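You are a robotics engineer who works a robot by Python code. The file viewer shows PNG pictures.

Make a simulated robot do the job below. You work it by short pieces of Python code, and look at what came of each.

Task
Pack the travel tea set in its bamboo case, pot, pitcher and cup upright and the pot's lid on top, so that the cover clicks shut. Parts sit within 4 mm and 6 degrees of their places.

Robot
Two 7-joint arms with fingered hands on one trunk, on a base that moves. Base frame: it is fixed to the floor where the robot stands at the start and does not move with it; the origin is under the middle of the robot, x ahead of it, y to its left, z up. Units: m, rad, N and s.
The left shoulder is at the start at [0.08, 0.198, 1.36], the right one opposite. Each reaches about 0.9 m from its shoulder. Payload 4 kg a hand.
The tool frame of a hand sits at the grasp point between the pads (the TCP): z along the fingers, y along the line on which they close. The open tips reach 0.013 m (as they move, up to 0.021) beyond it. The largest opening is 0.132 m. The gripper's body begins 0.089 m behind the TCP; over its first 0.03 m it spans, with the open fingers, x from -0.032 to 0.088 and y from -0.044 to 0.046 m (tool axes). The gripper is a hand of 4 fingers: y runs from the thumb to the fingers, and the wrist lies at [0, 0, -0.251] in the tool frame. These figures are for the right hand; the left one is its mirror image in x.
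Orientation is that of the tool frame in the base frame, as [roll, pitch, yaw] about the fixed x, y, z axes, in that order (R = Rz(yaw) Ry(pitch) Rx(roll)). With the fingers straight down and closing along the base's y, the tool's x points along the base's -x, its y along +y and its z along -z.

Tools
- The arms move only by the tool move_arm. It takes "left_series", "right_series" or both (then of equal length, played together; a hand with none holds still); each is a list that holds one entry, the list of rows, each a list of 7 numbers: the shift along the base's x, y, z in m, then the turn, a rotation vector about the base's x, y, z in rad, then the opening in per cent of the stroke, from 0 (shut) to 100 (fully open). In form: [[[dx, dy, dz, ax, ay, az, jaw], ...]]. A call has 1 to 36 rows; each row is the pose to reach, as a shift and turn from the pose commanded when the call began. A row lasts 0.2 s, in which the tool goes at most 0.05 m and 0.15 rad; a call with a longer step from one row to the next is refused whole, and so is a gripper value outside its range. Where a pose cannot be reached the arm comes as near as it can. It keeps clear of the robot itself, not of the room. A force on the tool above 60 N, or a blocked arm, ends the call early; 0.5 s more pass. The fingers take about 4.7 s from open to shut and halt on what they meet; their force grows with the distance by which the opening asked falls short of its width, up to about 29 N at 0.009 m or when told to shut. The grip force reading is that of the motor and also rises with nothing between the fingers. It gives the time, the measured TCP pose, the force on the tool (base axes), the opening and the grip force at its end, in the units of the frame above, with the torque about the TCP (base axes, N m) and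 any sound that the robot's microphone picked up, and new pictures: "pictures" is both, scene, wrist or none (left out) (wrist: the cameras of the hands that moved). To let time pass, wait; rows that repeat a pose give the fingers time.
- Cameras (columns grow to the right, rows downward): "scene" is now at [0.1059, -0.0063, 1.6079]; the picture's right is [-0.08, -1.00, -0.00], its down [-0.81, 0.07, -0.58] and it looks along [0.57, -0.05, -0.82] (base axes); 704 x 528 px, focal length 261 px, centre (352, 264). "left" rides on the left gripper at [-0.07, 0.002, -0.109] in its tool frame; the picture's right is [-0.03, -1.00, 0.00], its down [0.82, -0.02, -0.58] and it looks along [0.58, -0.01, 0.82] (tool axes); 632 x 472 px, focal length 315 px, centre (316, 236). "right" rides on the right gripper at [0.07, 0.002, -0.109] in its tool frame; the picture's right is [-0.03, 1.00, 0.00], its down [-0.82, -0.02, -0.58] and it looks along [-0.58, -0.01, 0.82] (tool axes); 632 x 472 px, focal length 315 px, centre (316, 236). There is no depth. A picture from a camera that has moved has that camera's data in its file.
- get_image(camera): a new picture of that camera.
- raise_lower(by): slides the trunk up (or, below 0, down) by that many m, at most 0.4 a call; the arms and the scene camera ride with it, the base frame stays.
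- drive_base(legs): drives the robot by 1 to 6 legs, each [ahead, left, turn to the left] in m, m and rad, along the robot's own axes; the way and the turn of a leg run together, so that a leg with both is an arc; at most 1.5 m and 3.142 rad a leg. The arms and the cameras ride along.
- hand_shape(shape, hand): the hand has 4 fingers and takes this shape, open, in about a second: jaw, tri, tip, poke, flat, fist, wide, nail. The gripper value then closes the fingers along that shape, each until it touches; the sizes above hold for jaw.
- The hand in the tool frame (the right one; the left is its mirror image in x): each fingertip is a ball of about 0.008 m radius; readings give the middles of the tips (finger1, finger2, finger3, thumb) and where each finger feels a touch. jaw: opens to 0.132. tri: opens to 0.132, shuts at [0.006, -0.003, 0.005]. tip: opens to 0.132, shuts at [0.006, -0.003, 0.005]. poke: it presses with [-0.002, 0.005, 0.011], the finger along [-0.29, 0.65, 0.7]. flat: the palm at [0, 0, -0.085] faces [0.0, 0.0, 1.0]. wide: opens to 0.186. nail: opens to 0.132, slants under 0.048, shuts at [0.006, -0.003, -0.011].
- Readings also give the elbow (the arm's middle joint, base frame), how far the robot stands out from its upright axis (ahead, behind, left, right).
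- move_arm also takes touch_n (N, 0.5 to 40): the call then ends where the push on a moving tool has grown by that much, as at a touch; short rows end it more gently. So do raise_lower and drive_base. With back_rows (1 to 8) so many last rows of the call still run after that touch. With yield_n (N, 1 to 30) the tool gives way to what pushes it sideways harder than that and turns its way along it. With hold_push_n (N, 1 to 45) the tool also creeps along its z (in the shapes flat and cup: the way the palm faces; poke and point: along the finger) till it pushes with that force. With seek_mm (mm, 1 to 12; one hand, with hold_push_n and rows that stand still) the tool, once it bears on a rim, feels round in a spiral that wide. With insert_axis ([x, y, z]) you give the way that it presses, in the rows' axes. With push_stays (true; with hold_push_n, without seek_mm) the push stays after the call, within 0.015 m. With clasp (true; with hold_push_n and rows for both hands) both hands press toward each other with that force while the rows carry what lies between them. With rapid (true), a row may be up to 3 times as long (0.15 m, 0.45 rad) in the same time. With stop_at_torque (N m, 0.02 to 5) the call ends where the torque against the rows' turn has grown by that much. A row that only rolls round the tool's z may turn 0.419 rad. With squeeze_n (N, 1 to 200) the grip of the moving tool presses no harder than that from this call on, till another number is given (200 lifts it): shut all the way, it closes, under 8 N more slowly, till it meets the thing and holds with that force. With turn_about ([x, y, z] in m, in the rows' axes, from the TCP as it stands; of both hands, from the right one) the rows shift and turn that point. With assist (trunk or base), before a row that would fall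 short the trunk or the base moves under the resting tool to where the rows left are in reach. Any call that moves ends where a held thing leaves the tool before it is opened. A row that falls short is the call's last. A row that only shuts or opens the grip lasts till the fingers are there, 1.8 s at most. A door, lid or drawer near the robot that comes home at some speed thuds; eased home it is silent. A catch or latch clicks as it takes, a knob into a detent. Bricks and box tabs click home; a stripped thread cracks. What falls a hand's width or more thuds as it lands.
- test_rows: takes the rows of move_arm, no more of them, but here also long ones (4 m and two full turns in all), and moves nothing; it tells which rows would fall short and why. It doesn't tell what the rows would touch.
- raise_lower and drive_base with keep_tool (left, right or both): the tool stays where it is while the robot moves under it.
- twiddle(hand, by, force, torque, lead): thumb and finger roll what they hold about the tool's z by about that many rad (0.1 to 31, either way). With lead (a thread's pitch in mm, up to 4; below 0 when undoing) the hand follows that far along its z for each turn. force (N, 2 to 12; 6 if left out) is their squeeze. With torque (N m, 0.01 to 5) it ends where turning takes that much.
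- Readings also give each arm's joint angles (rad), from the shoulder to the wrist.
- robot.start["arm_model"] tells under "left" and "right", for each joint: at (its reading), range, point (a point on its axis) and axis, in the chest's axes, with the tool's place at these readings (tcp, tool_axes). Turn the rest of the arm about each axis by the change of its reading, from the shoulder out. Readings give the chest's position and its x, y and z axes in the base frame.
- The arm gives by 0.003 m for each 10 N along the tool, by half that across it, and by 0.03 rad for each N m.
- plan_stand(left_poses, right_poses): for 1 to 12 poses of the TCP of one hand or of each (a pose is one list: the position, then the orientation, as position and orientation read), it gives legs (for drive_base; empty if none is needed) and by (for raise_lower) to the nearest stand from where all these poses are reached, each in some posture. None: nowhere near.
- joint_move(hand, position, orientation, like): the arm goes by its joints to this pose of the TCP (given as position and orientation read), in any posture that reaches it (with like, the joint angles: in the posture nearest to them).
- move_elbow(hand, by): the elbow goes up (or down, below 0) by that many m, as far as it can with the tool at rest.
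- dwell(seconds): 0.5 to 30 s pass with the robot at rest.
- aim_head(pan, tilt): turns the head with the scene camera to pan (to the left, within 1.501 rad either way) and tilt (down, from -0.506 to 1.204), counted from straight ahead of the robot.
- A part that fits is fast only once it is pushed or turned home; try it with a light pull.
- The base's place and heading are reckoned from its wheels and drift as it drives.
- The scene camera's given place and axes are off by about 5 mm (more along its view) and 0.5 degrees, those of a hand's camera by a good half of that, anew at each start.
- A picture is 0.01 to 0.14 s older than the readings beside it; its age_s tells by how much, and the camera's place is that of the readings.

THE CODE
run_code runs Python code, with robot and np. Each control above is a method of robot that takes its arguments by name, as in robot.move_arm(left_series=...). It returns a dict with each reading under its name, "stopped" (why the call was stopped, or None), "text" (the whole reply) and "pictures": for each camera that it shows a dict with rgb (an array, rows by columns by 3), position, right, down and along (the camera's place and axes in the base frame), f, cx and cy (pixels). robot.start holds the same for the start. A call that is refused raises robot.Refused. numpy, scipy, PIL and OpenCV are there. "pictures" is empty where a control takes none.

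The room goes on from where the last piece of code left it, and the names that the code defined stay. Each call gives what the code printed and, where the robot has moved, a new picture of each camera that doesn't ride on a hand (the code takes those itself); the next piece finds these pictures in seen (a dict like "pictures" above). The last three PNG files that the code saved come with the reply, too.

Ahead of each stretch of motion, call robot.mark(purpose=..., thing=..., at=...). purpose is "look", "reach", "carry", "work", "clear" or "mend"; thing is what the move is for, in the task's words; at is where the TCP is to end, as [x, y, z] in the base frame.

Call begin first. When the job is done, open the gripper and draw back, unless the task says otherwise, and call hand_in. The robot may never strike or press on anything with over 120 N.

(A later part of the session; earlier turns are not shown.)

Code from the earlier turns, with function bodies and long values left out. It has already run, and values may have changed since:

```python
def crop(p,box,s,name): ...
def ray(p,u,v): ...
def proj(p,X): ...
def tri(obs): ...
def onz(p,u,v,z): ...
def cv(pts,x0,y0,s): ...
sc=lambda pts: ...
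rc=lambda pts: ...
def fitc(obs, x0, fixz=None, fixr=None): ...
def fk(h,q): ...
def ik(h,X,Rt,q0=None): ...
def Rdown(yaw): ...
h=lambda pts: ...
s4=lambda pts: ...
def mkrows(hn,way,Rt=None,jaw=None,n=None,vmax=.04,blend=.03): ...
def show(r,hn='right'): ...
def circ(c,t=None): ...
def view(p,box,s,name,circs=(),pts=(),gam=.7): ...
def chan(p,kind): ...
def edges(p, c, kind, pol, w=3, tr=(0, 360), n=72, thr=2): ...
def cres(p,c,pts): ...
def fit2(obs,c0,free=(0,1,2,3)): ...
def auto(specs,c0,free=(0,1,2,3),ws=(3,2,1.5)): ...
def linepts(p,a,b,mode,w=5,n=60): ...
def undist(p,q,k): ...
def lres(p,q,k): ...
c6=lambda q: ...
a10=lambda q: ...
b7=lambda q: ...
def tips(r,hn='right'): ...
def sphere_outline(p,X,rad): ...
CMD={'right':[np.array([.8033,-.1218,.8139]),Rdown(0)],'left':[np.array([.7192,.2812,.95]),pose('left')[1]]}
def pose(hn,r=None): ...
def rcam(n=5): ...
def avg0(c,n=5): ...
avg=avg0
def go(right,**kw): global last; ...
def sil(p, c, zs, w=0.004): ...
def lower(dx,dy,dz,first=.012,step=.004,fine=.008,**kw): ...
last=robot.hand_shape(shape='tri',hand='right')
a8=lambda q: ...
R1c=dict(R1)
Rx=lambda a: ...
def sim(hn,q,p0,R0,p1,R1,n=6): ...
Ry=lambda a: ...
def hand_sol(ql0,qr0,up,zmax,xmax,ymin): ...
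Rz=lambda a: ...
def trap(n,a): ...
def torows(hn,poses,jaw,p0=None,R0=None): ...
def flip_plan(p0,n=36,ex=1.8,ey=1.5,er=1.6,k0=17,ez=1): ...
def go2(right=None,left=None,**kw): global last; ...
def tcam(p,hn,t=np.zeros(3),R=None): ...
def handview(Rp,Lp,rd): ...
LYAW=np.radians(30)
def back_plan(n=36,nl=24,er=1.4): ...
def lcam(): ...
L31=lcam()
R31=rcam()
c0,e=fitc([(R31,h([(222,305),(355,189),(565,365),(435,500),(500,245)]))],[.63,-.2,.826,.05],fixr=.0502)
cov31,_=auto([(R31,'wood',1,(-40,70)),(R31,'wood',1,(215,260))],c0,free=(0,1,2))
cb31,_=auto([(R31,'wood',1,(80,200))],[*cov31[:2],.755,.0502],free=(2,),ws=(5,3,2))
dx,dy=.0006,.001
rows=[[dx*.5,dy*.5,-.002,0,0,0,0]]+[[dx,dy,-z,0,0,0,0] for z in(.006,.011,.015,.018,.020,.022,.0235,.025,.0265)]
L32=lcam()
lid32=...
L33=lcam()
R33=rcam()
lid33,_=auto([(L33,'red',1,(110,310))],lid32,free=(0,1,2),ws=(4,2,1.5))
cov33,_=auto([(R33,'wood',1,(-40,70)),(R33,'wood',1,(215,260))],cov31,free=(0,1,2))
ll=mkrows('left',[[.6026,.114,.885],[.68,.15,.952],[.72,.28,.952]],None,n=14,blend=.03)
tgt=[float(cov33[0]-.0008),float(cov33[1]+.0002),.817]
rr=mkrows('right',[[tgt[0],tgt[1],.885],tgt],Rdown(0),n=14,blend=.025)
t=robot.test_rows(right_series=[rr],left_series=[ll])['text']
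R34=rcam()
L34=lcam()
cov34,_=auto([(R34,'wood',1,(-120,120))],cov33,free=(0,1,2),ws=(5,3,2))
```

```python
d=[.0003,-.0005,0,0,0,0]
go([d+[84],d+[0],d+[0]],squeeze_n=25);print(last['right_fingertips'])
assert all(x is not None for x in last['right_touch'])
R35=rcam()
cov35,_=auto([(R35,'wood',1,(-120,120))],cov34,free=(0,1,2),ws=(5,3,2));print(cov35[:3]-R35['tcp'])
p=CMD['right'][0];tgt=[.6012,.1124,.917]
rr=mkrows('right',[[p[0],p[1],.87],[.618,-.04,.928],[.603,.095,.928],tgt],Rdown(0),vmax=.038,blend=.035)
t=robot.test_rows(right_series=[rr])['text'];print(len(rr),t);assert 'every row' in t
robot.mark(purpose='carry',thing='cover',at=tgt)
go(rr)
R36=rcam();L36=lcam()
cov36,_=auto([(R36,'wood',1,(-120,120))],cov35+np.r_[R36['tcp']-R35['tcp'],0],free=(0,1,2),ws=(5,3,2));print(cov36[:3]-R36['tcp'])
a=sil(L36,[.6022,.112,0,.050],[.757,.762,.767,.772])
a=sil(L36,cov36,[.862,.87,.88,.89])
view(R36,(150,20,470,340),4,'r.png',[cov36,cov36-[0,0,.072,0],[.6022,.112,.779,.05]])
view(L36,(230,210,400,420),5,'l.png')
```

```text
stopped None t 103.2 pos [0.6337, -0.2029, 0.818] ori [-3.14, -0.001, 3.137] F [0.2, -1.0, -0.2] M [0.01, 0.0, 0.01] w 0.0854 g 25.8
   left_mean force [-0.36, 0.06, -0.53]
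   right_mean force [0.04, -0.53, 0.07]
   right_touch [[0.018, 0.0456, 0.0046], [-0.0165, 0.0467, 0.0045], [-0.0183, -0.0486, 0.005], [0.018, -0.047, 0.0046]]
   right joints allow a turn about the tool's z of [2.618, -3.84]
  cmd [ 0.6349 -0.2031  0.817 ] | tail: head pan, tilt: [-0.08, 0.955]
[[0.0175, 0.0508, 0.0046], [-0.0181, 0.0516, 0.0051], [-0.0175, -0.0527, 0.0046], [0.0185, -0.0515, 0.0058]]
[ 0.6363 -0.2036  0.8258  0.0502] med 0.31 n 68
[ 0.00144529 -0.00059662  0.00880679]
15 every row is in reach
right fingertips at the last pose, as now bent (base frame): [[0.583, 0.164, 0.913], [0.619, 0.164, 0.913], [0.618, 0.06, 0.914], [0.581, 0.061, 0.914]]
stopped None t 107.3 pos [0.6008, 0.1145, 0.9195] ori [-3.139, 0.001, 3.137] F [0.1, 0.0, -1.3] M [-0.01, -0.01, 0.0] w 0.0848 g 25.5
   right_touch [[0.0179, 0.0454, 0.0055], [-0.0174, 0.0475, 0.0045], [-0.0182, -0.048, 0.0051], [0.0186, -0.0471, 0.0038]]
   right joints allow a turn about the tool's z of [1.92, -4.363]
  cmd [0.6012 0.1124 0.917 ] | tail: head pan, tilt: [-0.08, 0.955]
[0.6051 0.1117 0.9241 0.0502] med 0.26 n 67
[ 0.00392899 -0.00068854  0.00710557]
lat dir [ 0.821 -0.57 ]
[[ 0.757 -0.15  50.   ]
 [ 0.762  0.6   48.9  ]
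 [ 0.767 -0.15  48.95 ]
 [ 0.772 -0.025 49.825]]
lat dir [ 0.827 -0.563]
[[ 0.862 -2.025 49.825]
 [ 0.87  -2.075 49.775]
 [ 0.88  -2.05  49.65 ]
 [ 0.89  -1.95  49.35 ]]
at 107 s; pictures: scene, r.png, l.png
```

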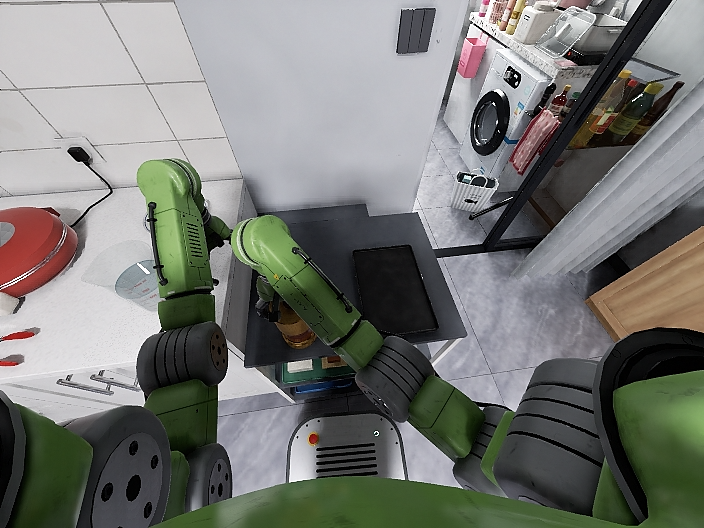

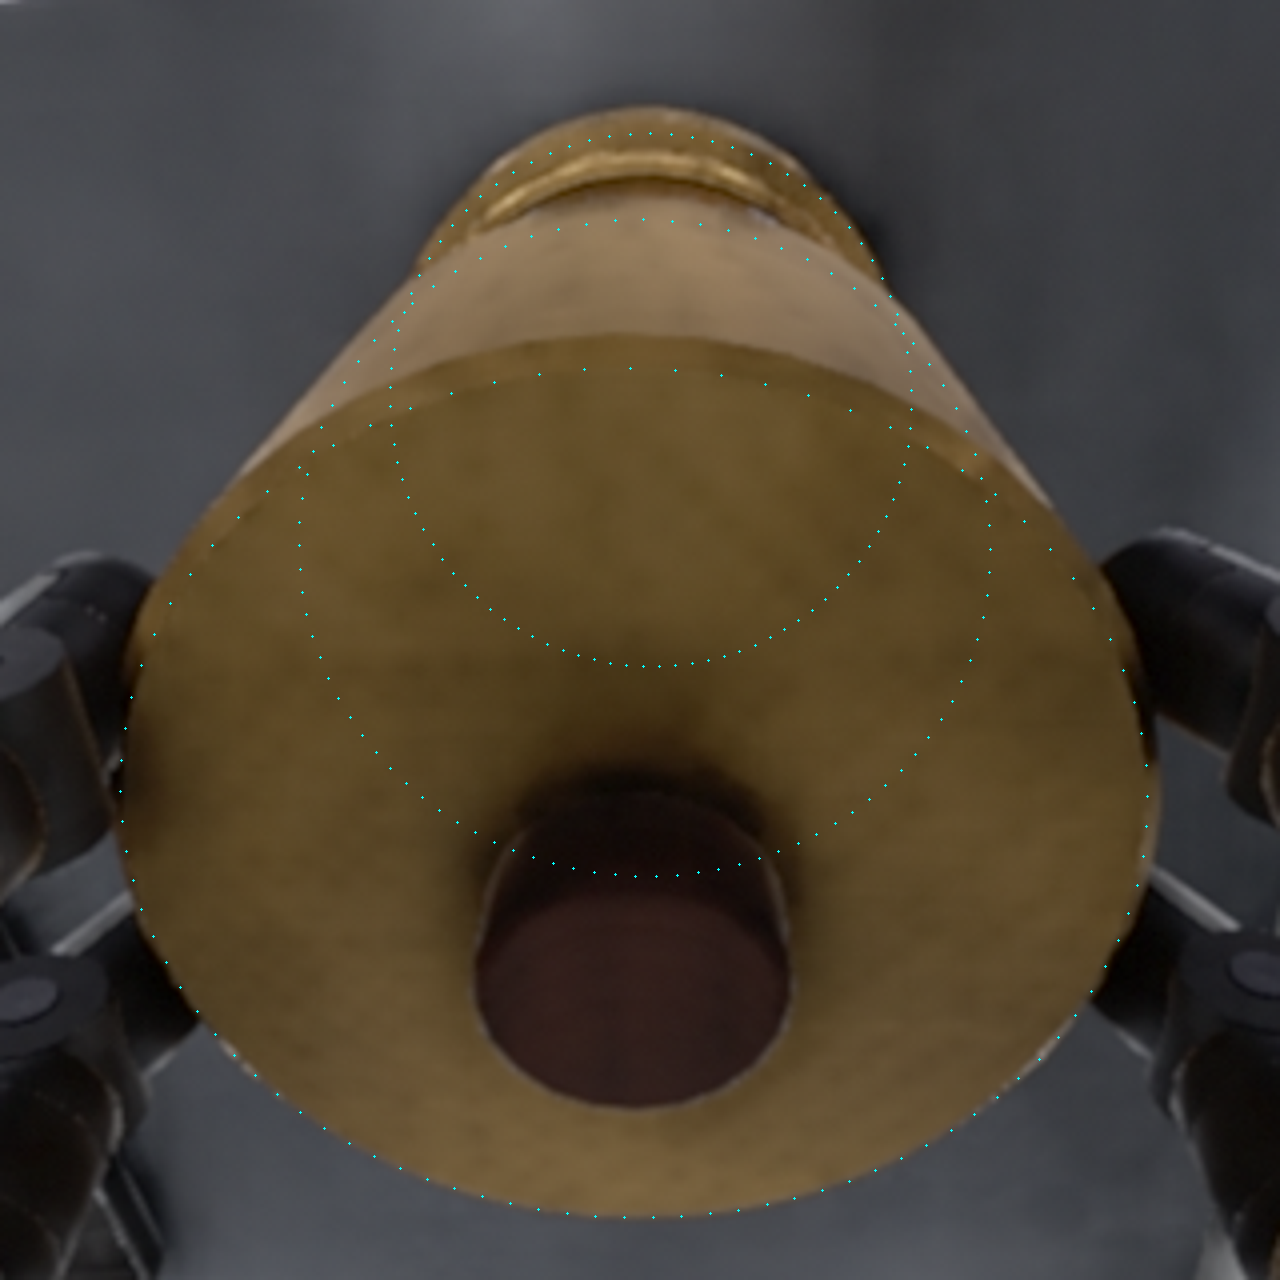

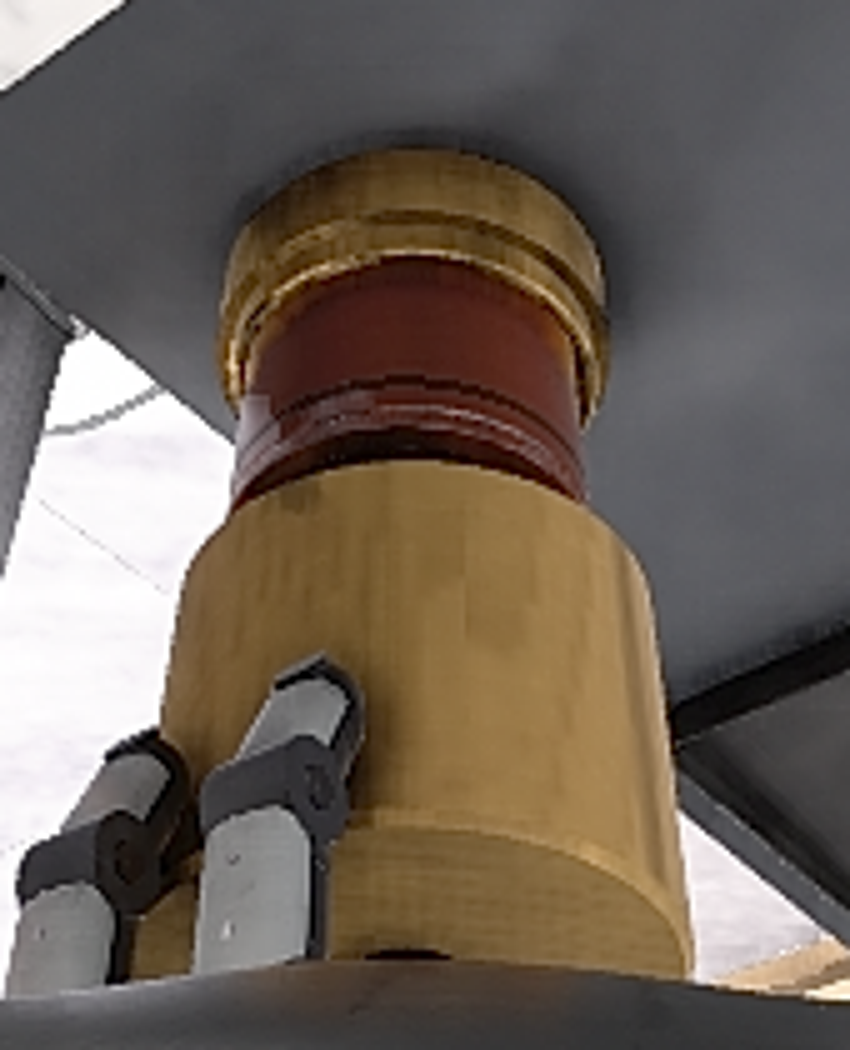

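```python
robot.mark(purpose='carry',thing='cover',at=[.6007,.1127,.856])
lower(-.0005,.0003,.061,first=.012,step=.005,fine=.002,touch_n=4)
R37=rcam();L37=lcam()
off=cov35[:3]-R35['tcp'];cov37=np.r_[R37['tcp']+off,.0502]
cb37,_=auto([(R37,'lum',1,(140,220))],cov37-[0,0,.072,0],free=(0,1),ws=(2,1.5))
cs37,_=auto([(R37,'wood',1,(140,220))],[.6022,.112,.752,.05],free=(0,1),ws=(3,2,1.5))
a=sil(L37,[.6022,.112,0,.050],[.755,.759,.763,.767,.771,.775,.798,.805,.815,.825,.835,.845])
a=sil(R37,[.6022,.112,0,.050],[.757,.762,.767,.772,.777,.798,.805,.815,.825,.835])
view(R37,(180,50,440,220),5,'r.png',[cov37,cov37-[0,0,.072,0],cs37])
view(L37,(250,230,380,390),7,'l.png')
```

```text
stopped None t 110.4 pos [0.5992, 0.1131, 0.8576] ori [-3.139, 0.001, 3.137] F [0.2, 0.1, -1.1] M [-0.02, 0.04, 0.04] w 0.0848 g 24.8
   right_touch [[0.0186, 0.0457, 0.0048], [-0.0168, 0.0469, 0.0049], [-0.0185, -0.0486, 0.0046], [0.0182, -0.0473, 0.0036]]
   right joints allow a turn about the tool's z of [1.92, -4.538]
  cmd [0.6007 0.1127 0.856 ] | tail: head pan, tilt: [-0.08, 0.955]
[0.602  0.1121 0.7928 0.0502] med 0.09 n 72
[0.6015 0.1122 0.752  0.05  ] med 0.1 n 72
lat dir [ 0.821 -0.57 ]
[[ 0.755 -0.25  50.15 ]
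 [ 0.759 -0.2   49.85 ]
 [ 0.763  0.575 48.875]
 [ 0.767 -0.075 49.025]
 [ 0.771 -0.65  49.25 ]
 [ 0.775 -0.05  49.6  ]
 [ 0.798 -0.275 49.975]
 [ 0.805 -0.25  49.4  ]
 [ 0.815 -0.325 49.525]
 [ 0.825 -1.5   50.75 ]
 [ 0.835 -0.075 49.375]
 [ 0.845  1.375 47.925]]
lat dir [0.073 0.997]
[[ 0.757  0.65  50.15 ]
 [ 0.762  0.225 49.975]
 [ 0.767  0.225 50.125]
 [ 0.772  0.05  50.1  ]
 [ 0.777  0.05  50.25 ]
 [ 0.798  0.05  50.4  ]
 [ 0.805  0.025 50.425]
 [ 0.815  0.075 50.475]
 [ 0.825  0.1   50.45 ]
 [ 0.835  0.05  50.5  ]]
at 110 s; pictures: scene, r.png, l.png
```

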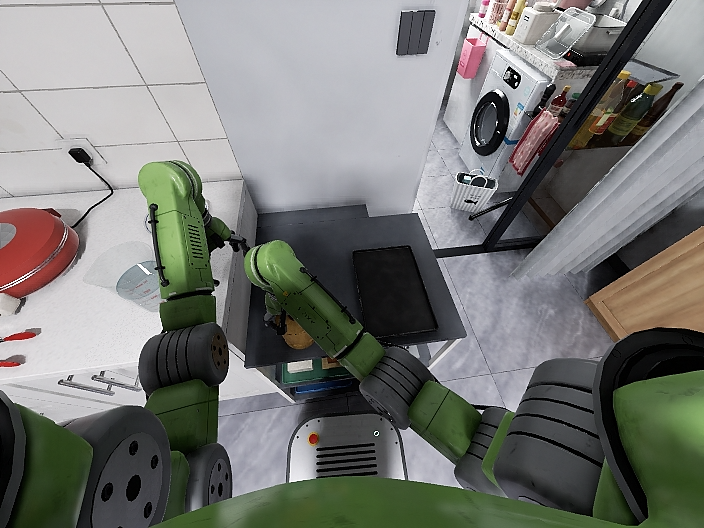

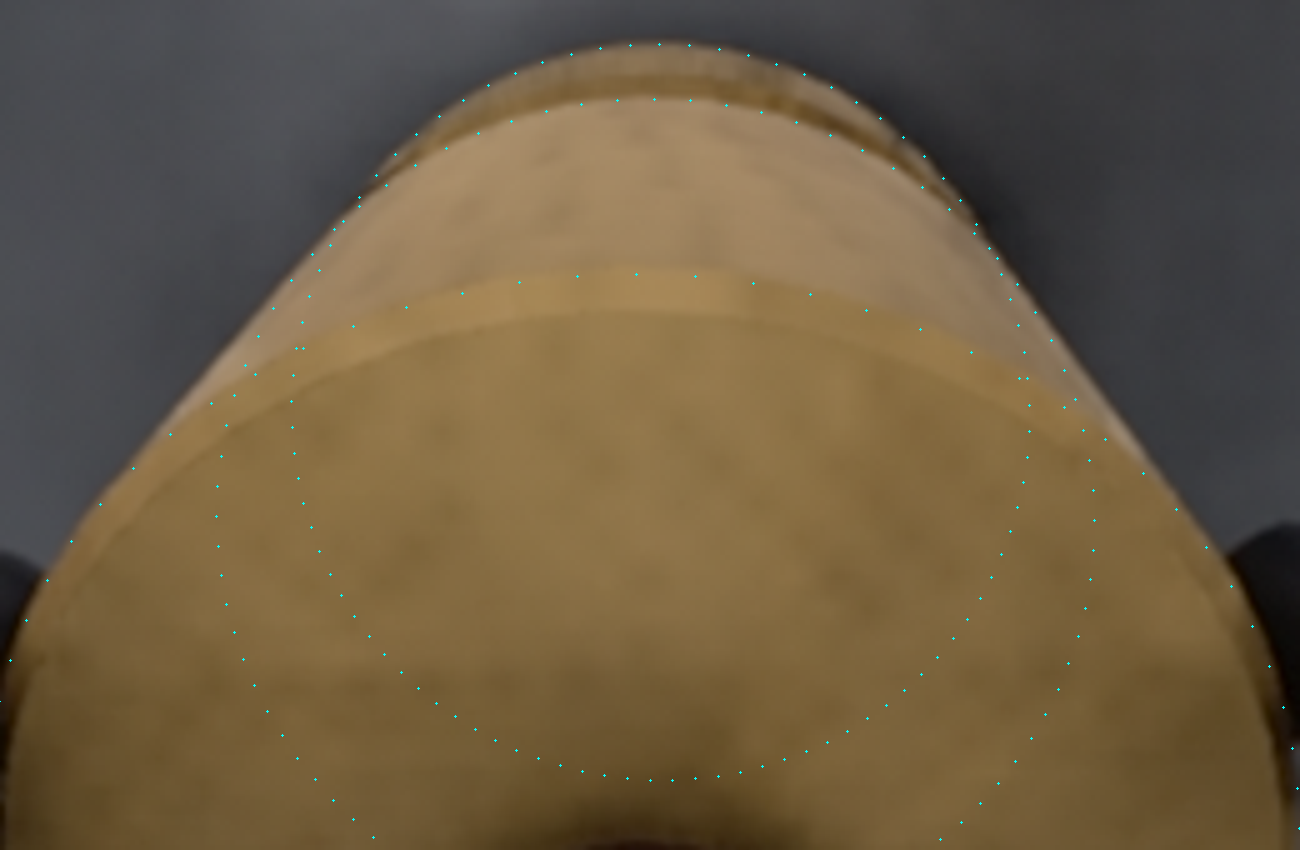

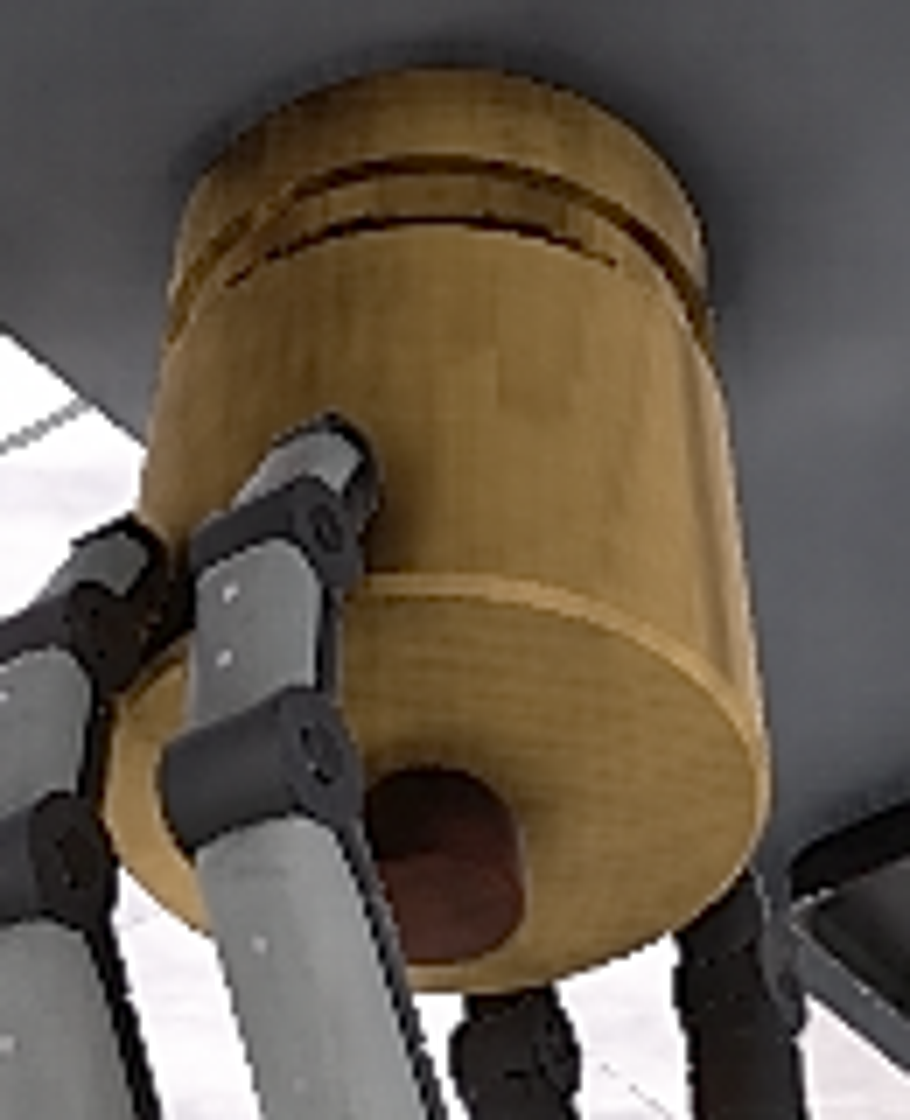

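```python
robot.mark(purpose='work',thing='cover',at=[.6007,.1127,.841])
go([[0,0,-float(z),0,0,0,0] for z in np.arange(.002,.0241,.002)],touch_n=25)
if last['stopped']: CMD['right'][0][:2]=[.6007,.1127]
print(last['text'][-900:])
R38=rcam();L38=lcam()
view(R38,(150,20,470,340),3,'r.png')
view(L38,(250,230,380,390),7,'l.png')
```

```text
stopped None t 113.3 pos [0.5986, 0.1131, 0.8381] ori [-3.14, 0.002, 3.135] F [-1.2, -3.4, 13.0] M [-0.11, 0.09, -0.06] w 0.0845 g 25.0
   right_touch [[0.0176, 0.046, 0.0051], [-0.0173, 0.0458, 0.0051], [-0.018, -0.0482, 0.0055], [0.0176, -0.0487, 0.0039]]
   right joints allow a turn about the tool's z of [1.92, -4.712]
   heard snap
  cmd [0.6007 0.1127 0.832 ] | tail: heard: snap
8381]
right_orientation: [-3.14, 0.002, 3.135]
right_ft_force: [-1.2, -3.4, 13.0]
right_moment: [-0.11, 0.09, -0.06]
right_width: 0.0845
right_grasp_force: 25.0
right_shape: tri
right_fingertips: [[0.0175, 0.0508, 0.0046], [-0.0181, 0.0516, 0.0051], [-0.0175, -0.052, 0.0051], [0.0185, -0.0515, 0.0058]]
right_touch: [[0.0176, 0.046, 0.0051], [-0.0173, 0.0458, 0.0051], [-0.018, -0.0482, 0.0055], [0.0176, -0.0487, 0.0039]]
right_joint angles: [-0.78, -0.089, 1.031, 0.946, 2.215, 2.419, 1.431]
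right_elbow: [0.3862, -0.0981, 1.0295]
right joints allow a turn about the tool's z of: [1.92, -4.712]
trunk travel left (down, up): [-0.672, 0.168]
robot x, y, heading: [0.2034, -0.0048, 0.001]
stands out: [0.593, 0.275, 0.366, 0.293]
chest position: [0.2054, -0.0002, 1.2662]
chest axes: [[1.0, -0.0004, -0.0007], [0.0004, 1.0, -0.0003], [0.0007, 0.0003, 1.0]]
head pan, tilt: [-0.08, 0.955]
heard: snap
at 113 s; pictures: scene, r.png, l.png
```

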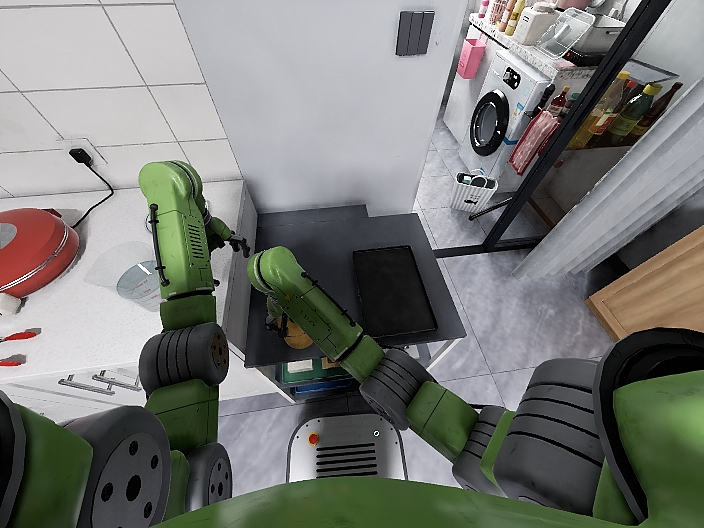

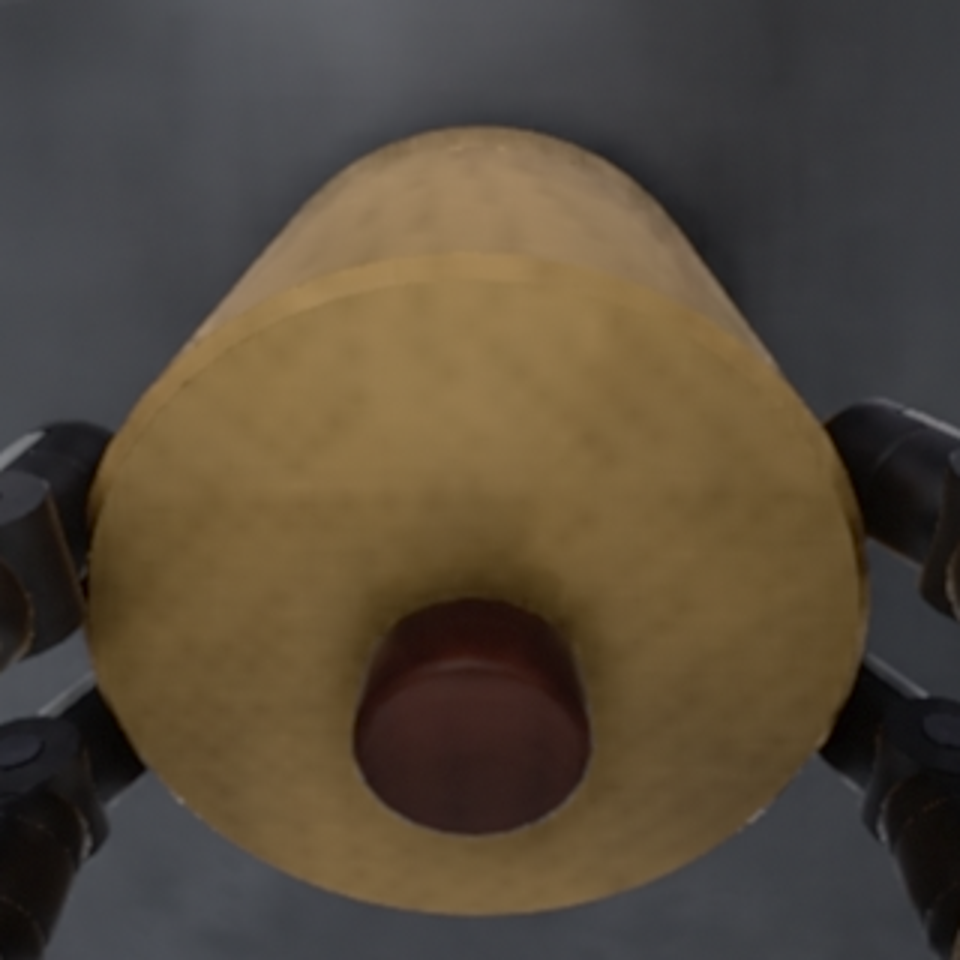

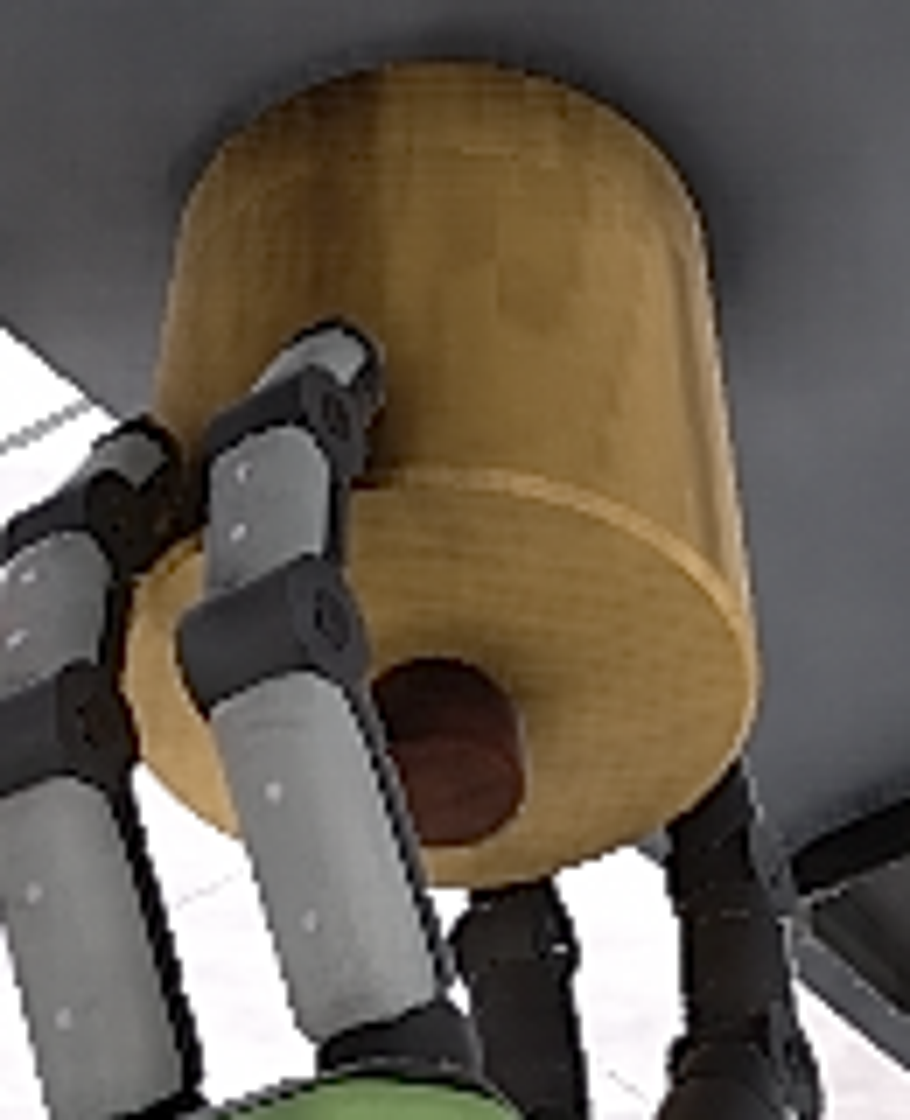

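```python
robot.mark(purpose='work',thing='cover',at=[.6007,.1127,.841])
go([[0,0,z,0,0,0,0] for z in(.003,.005,.007,.009,.009,.009)])
L39=lcam()
view(L39,(250,230,380,390),7,'l.png')
```

```text
stopped None t 115.0 pos [0.6008, 0.1136, 0.8405] ori [-3.139, -0.001, 3.137] F [1.4, -0.1, -6.6] M [-0.01, -0.01, -0.02] w 0.0848 g 24.6
   left_mean force [-0.33, -0.14, -0.21]
   right_mean force [0.02, -0.05, -6.8]
   right_touch [[0.0176, 0.0463, 0.0054], [-0.0185, 0.0461, 0.0049], [-0.0176, -0.0476, 0.0053], [0.0181, -0.047, 0.0038]]
   right joints allow a turn about the tool's z of [1.92, -4.712]
  cmd [0.6007 0.1127 0.841 ] | tail: head pan, tilt: [-0.08, 0.955]
at 115 s; pictures: scene, l.png
```

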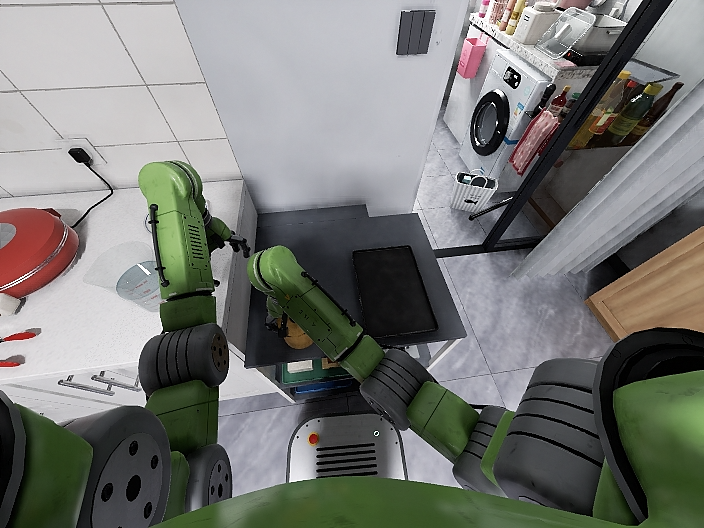

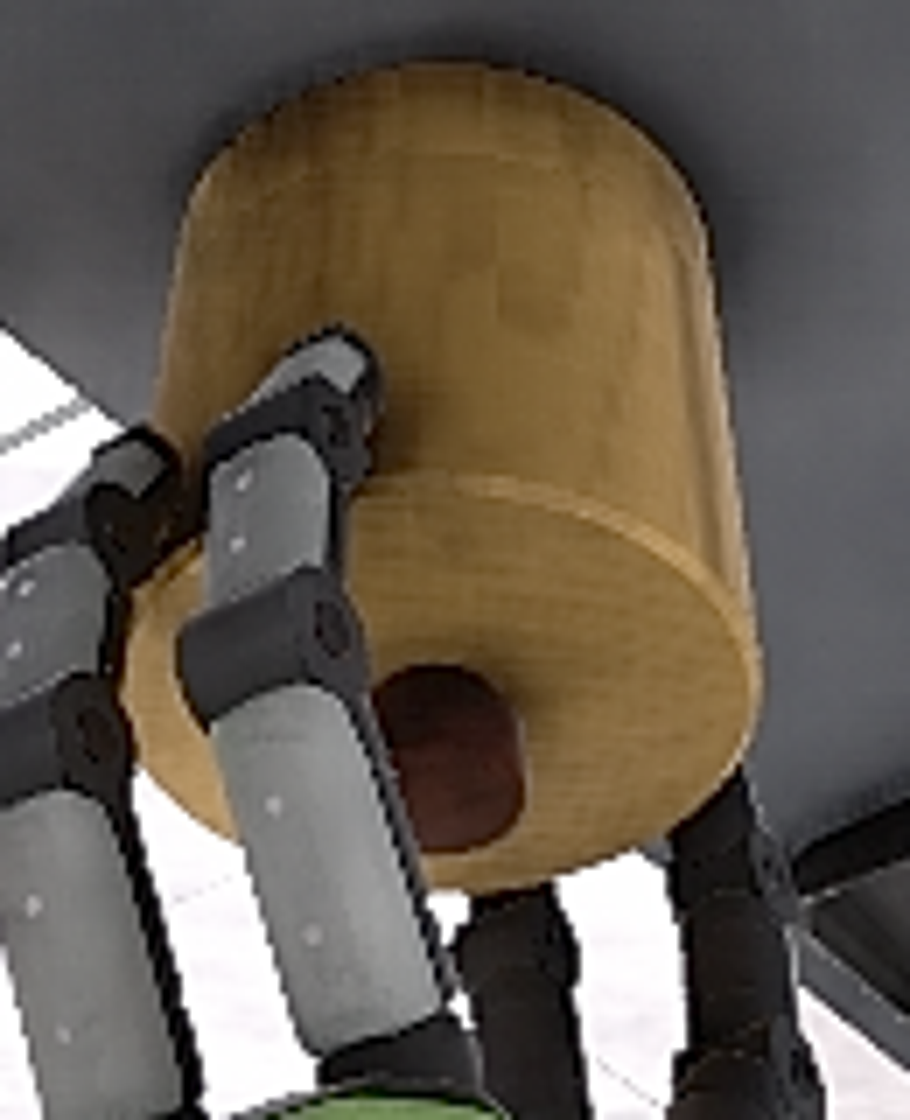

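```python
tgt=[.61,-.06,.92]
robot.mark(purpose='clear',thing='cover',at=tgt)
go([[0,0,-.002,0,0,0,0],[0,0,-.0037,0,0,0,0],[0,0,-.0037,0,0,0,88]])
rr=mkrows('right',[[.6007,.1127,.92],tgt],Rdown(0),jaw=100,vmax=.04,blend=.028)
t=robot.test_rows(right_series=[rr])['text'];assert 'every row' in t,t
go(rr)
L40=lcam();S40=avg('scene')
view(L40,(230,210,400,420),5,'l.png')
view(S40,(200,200,500,425),4,'s.png')
```

```text
stopped None t 116.9 pos [0.6, 0.1123, 0.8397] ori [-3.139, 0.001, 3.137] F [-0.3, -0.3, -0.3] M [-0.04, 0.03, -0.02] w 0.1171 g 0.0
   right joints allow a turn about the tool's z of [1.92, -4.712]
  cmd [0.6007 0.1127 0.8373] | tail: head pan, tilt: [-0.08, 0.955]
stopped None t 119.5 pos [0.6097, -0.0593, 0.9219] ori [-3.14, 0.001, 3.137] F [0.0, 0.3, -0.5] M [-0.05, 0.02, -0.02] w 0.1323 g 0.2
   right joints allow a turn about the tool's z of [2.269, -3.665]
  cmd [ 0.61 -0.06  0.92] | tail: head pan, tilt: [-0.08, 0.955]
at 119 s; pictures: scene, l.png, s.png
```

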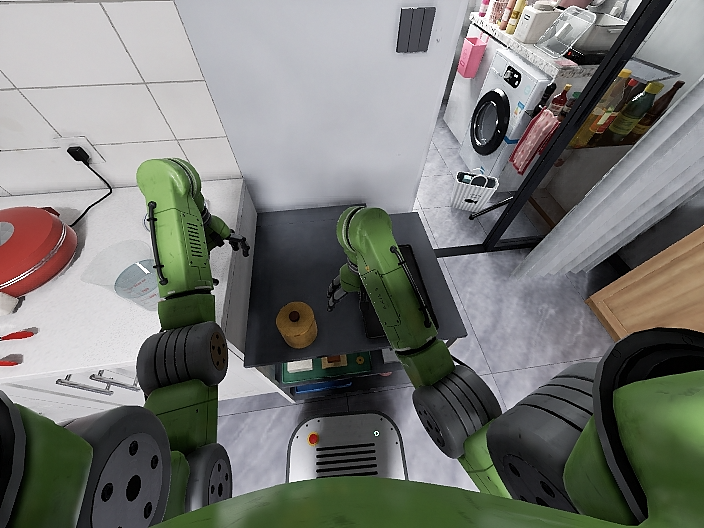

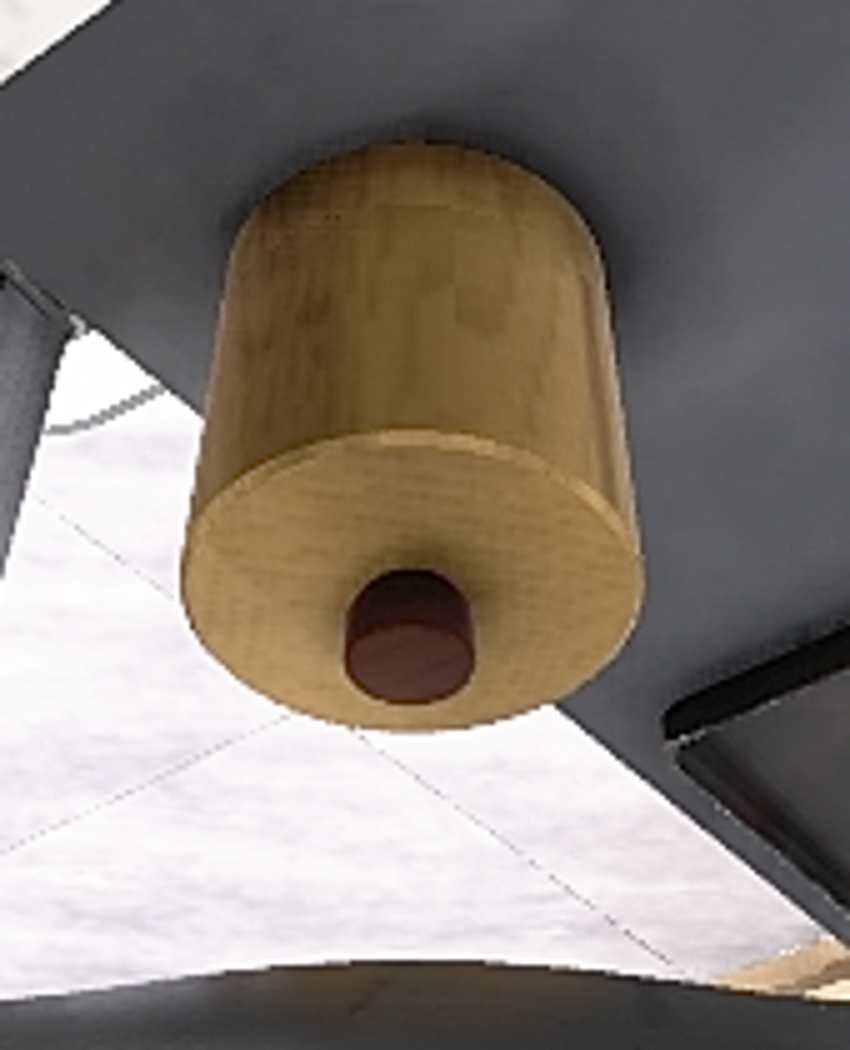

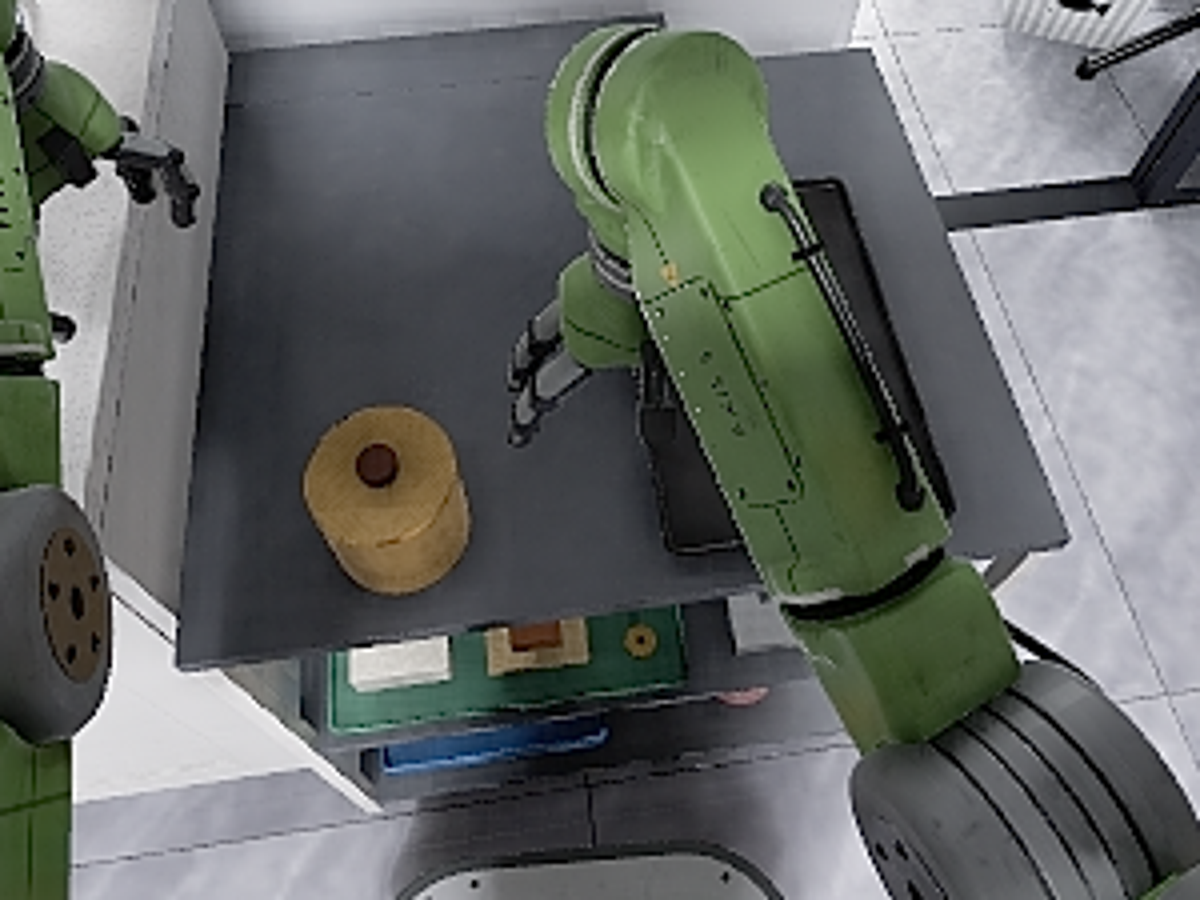

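Request:
hand_in()

```text
Handed in.
```

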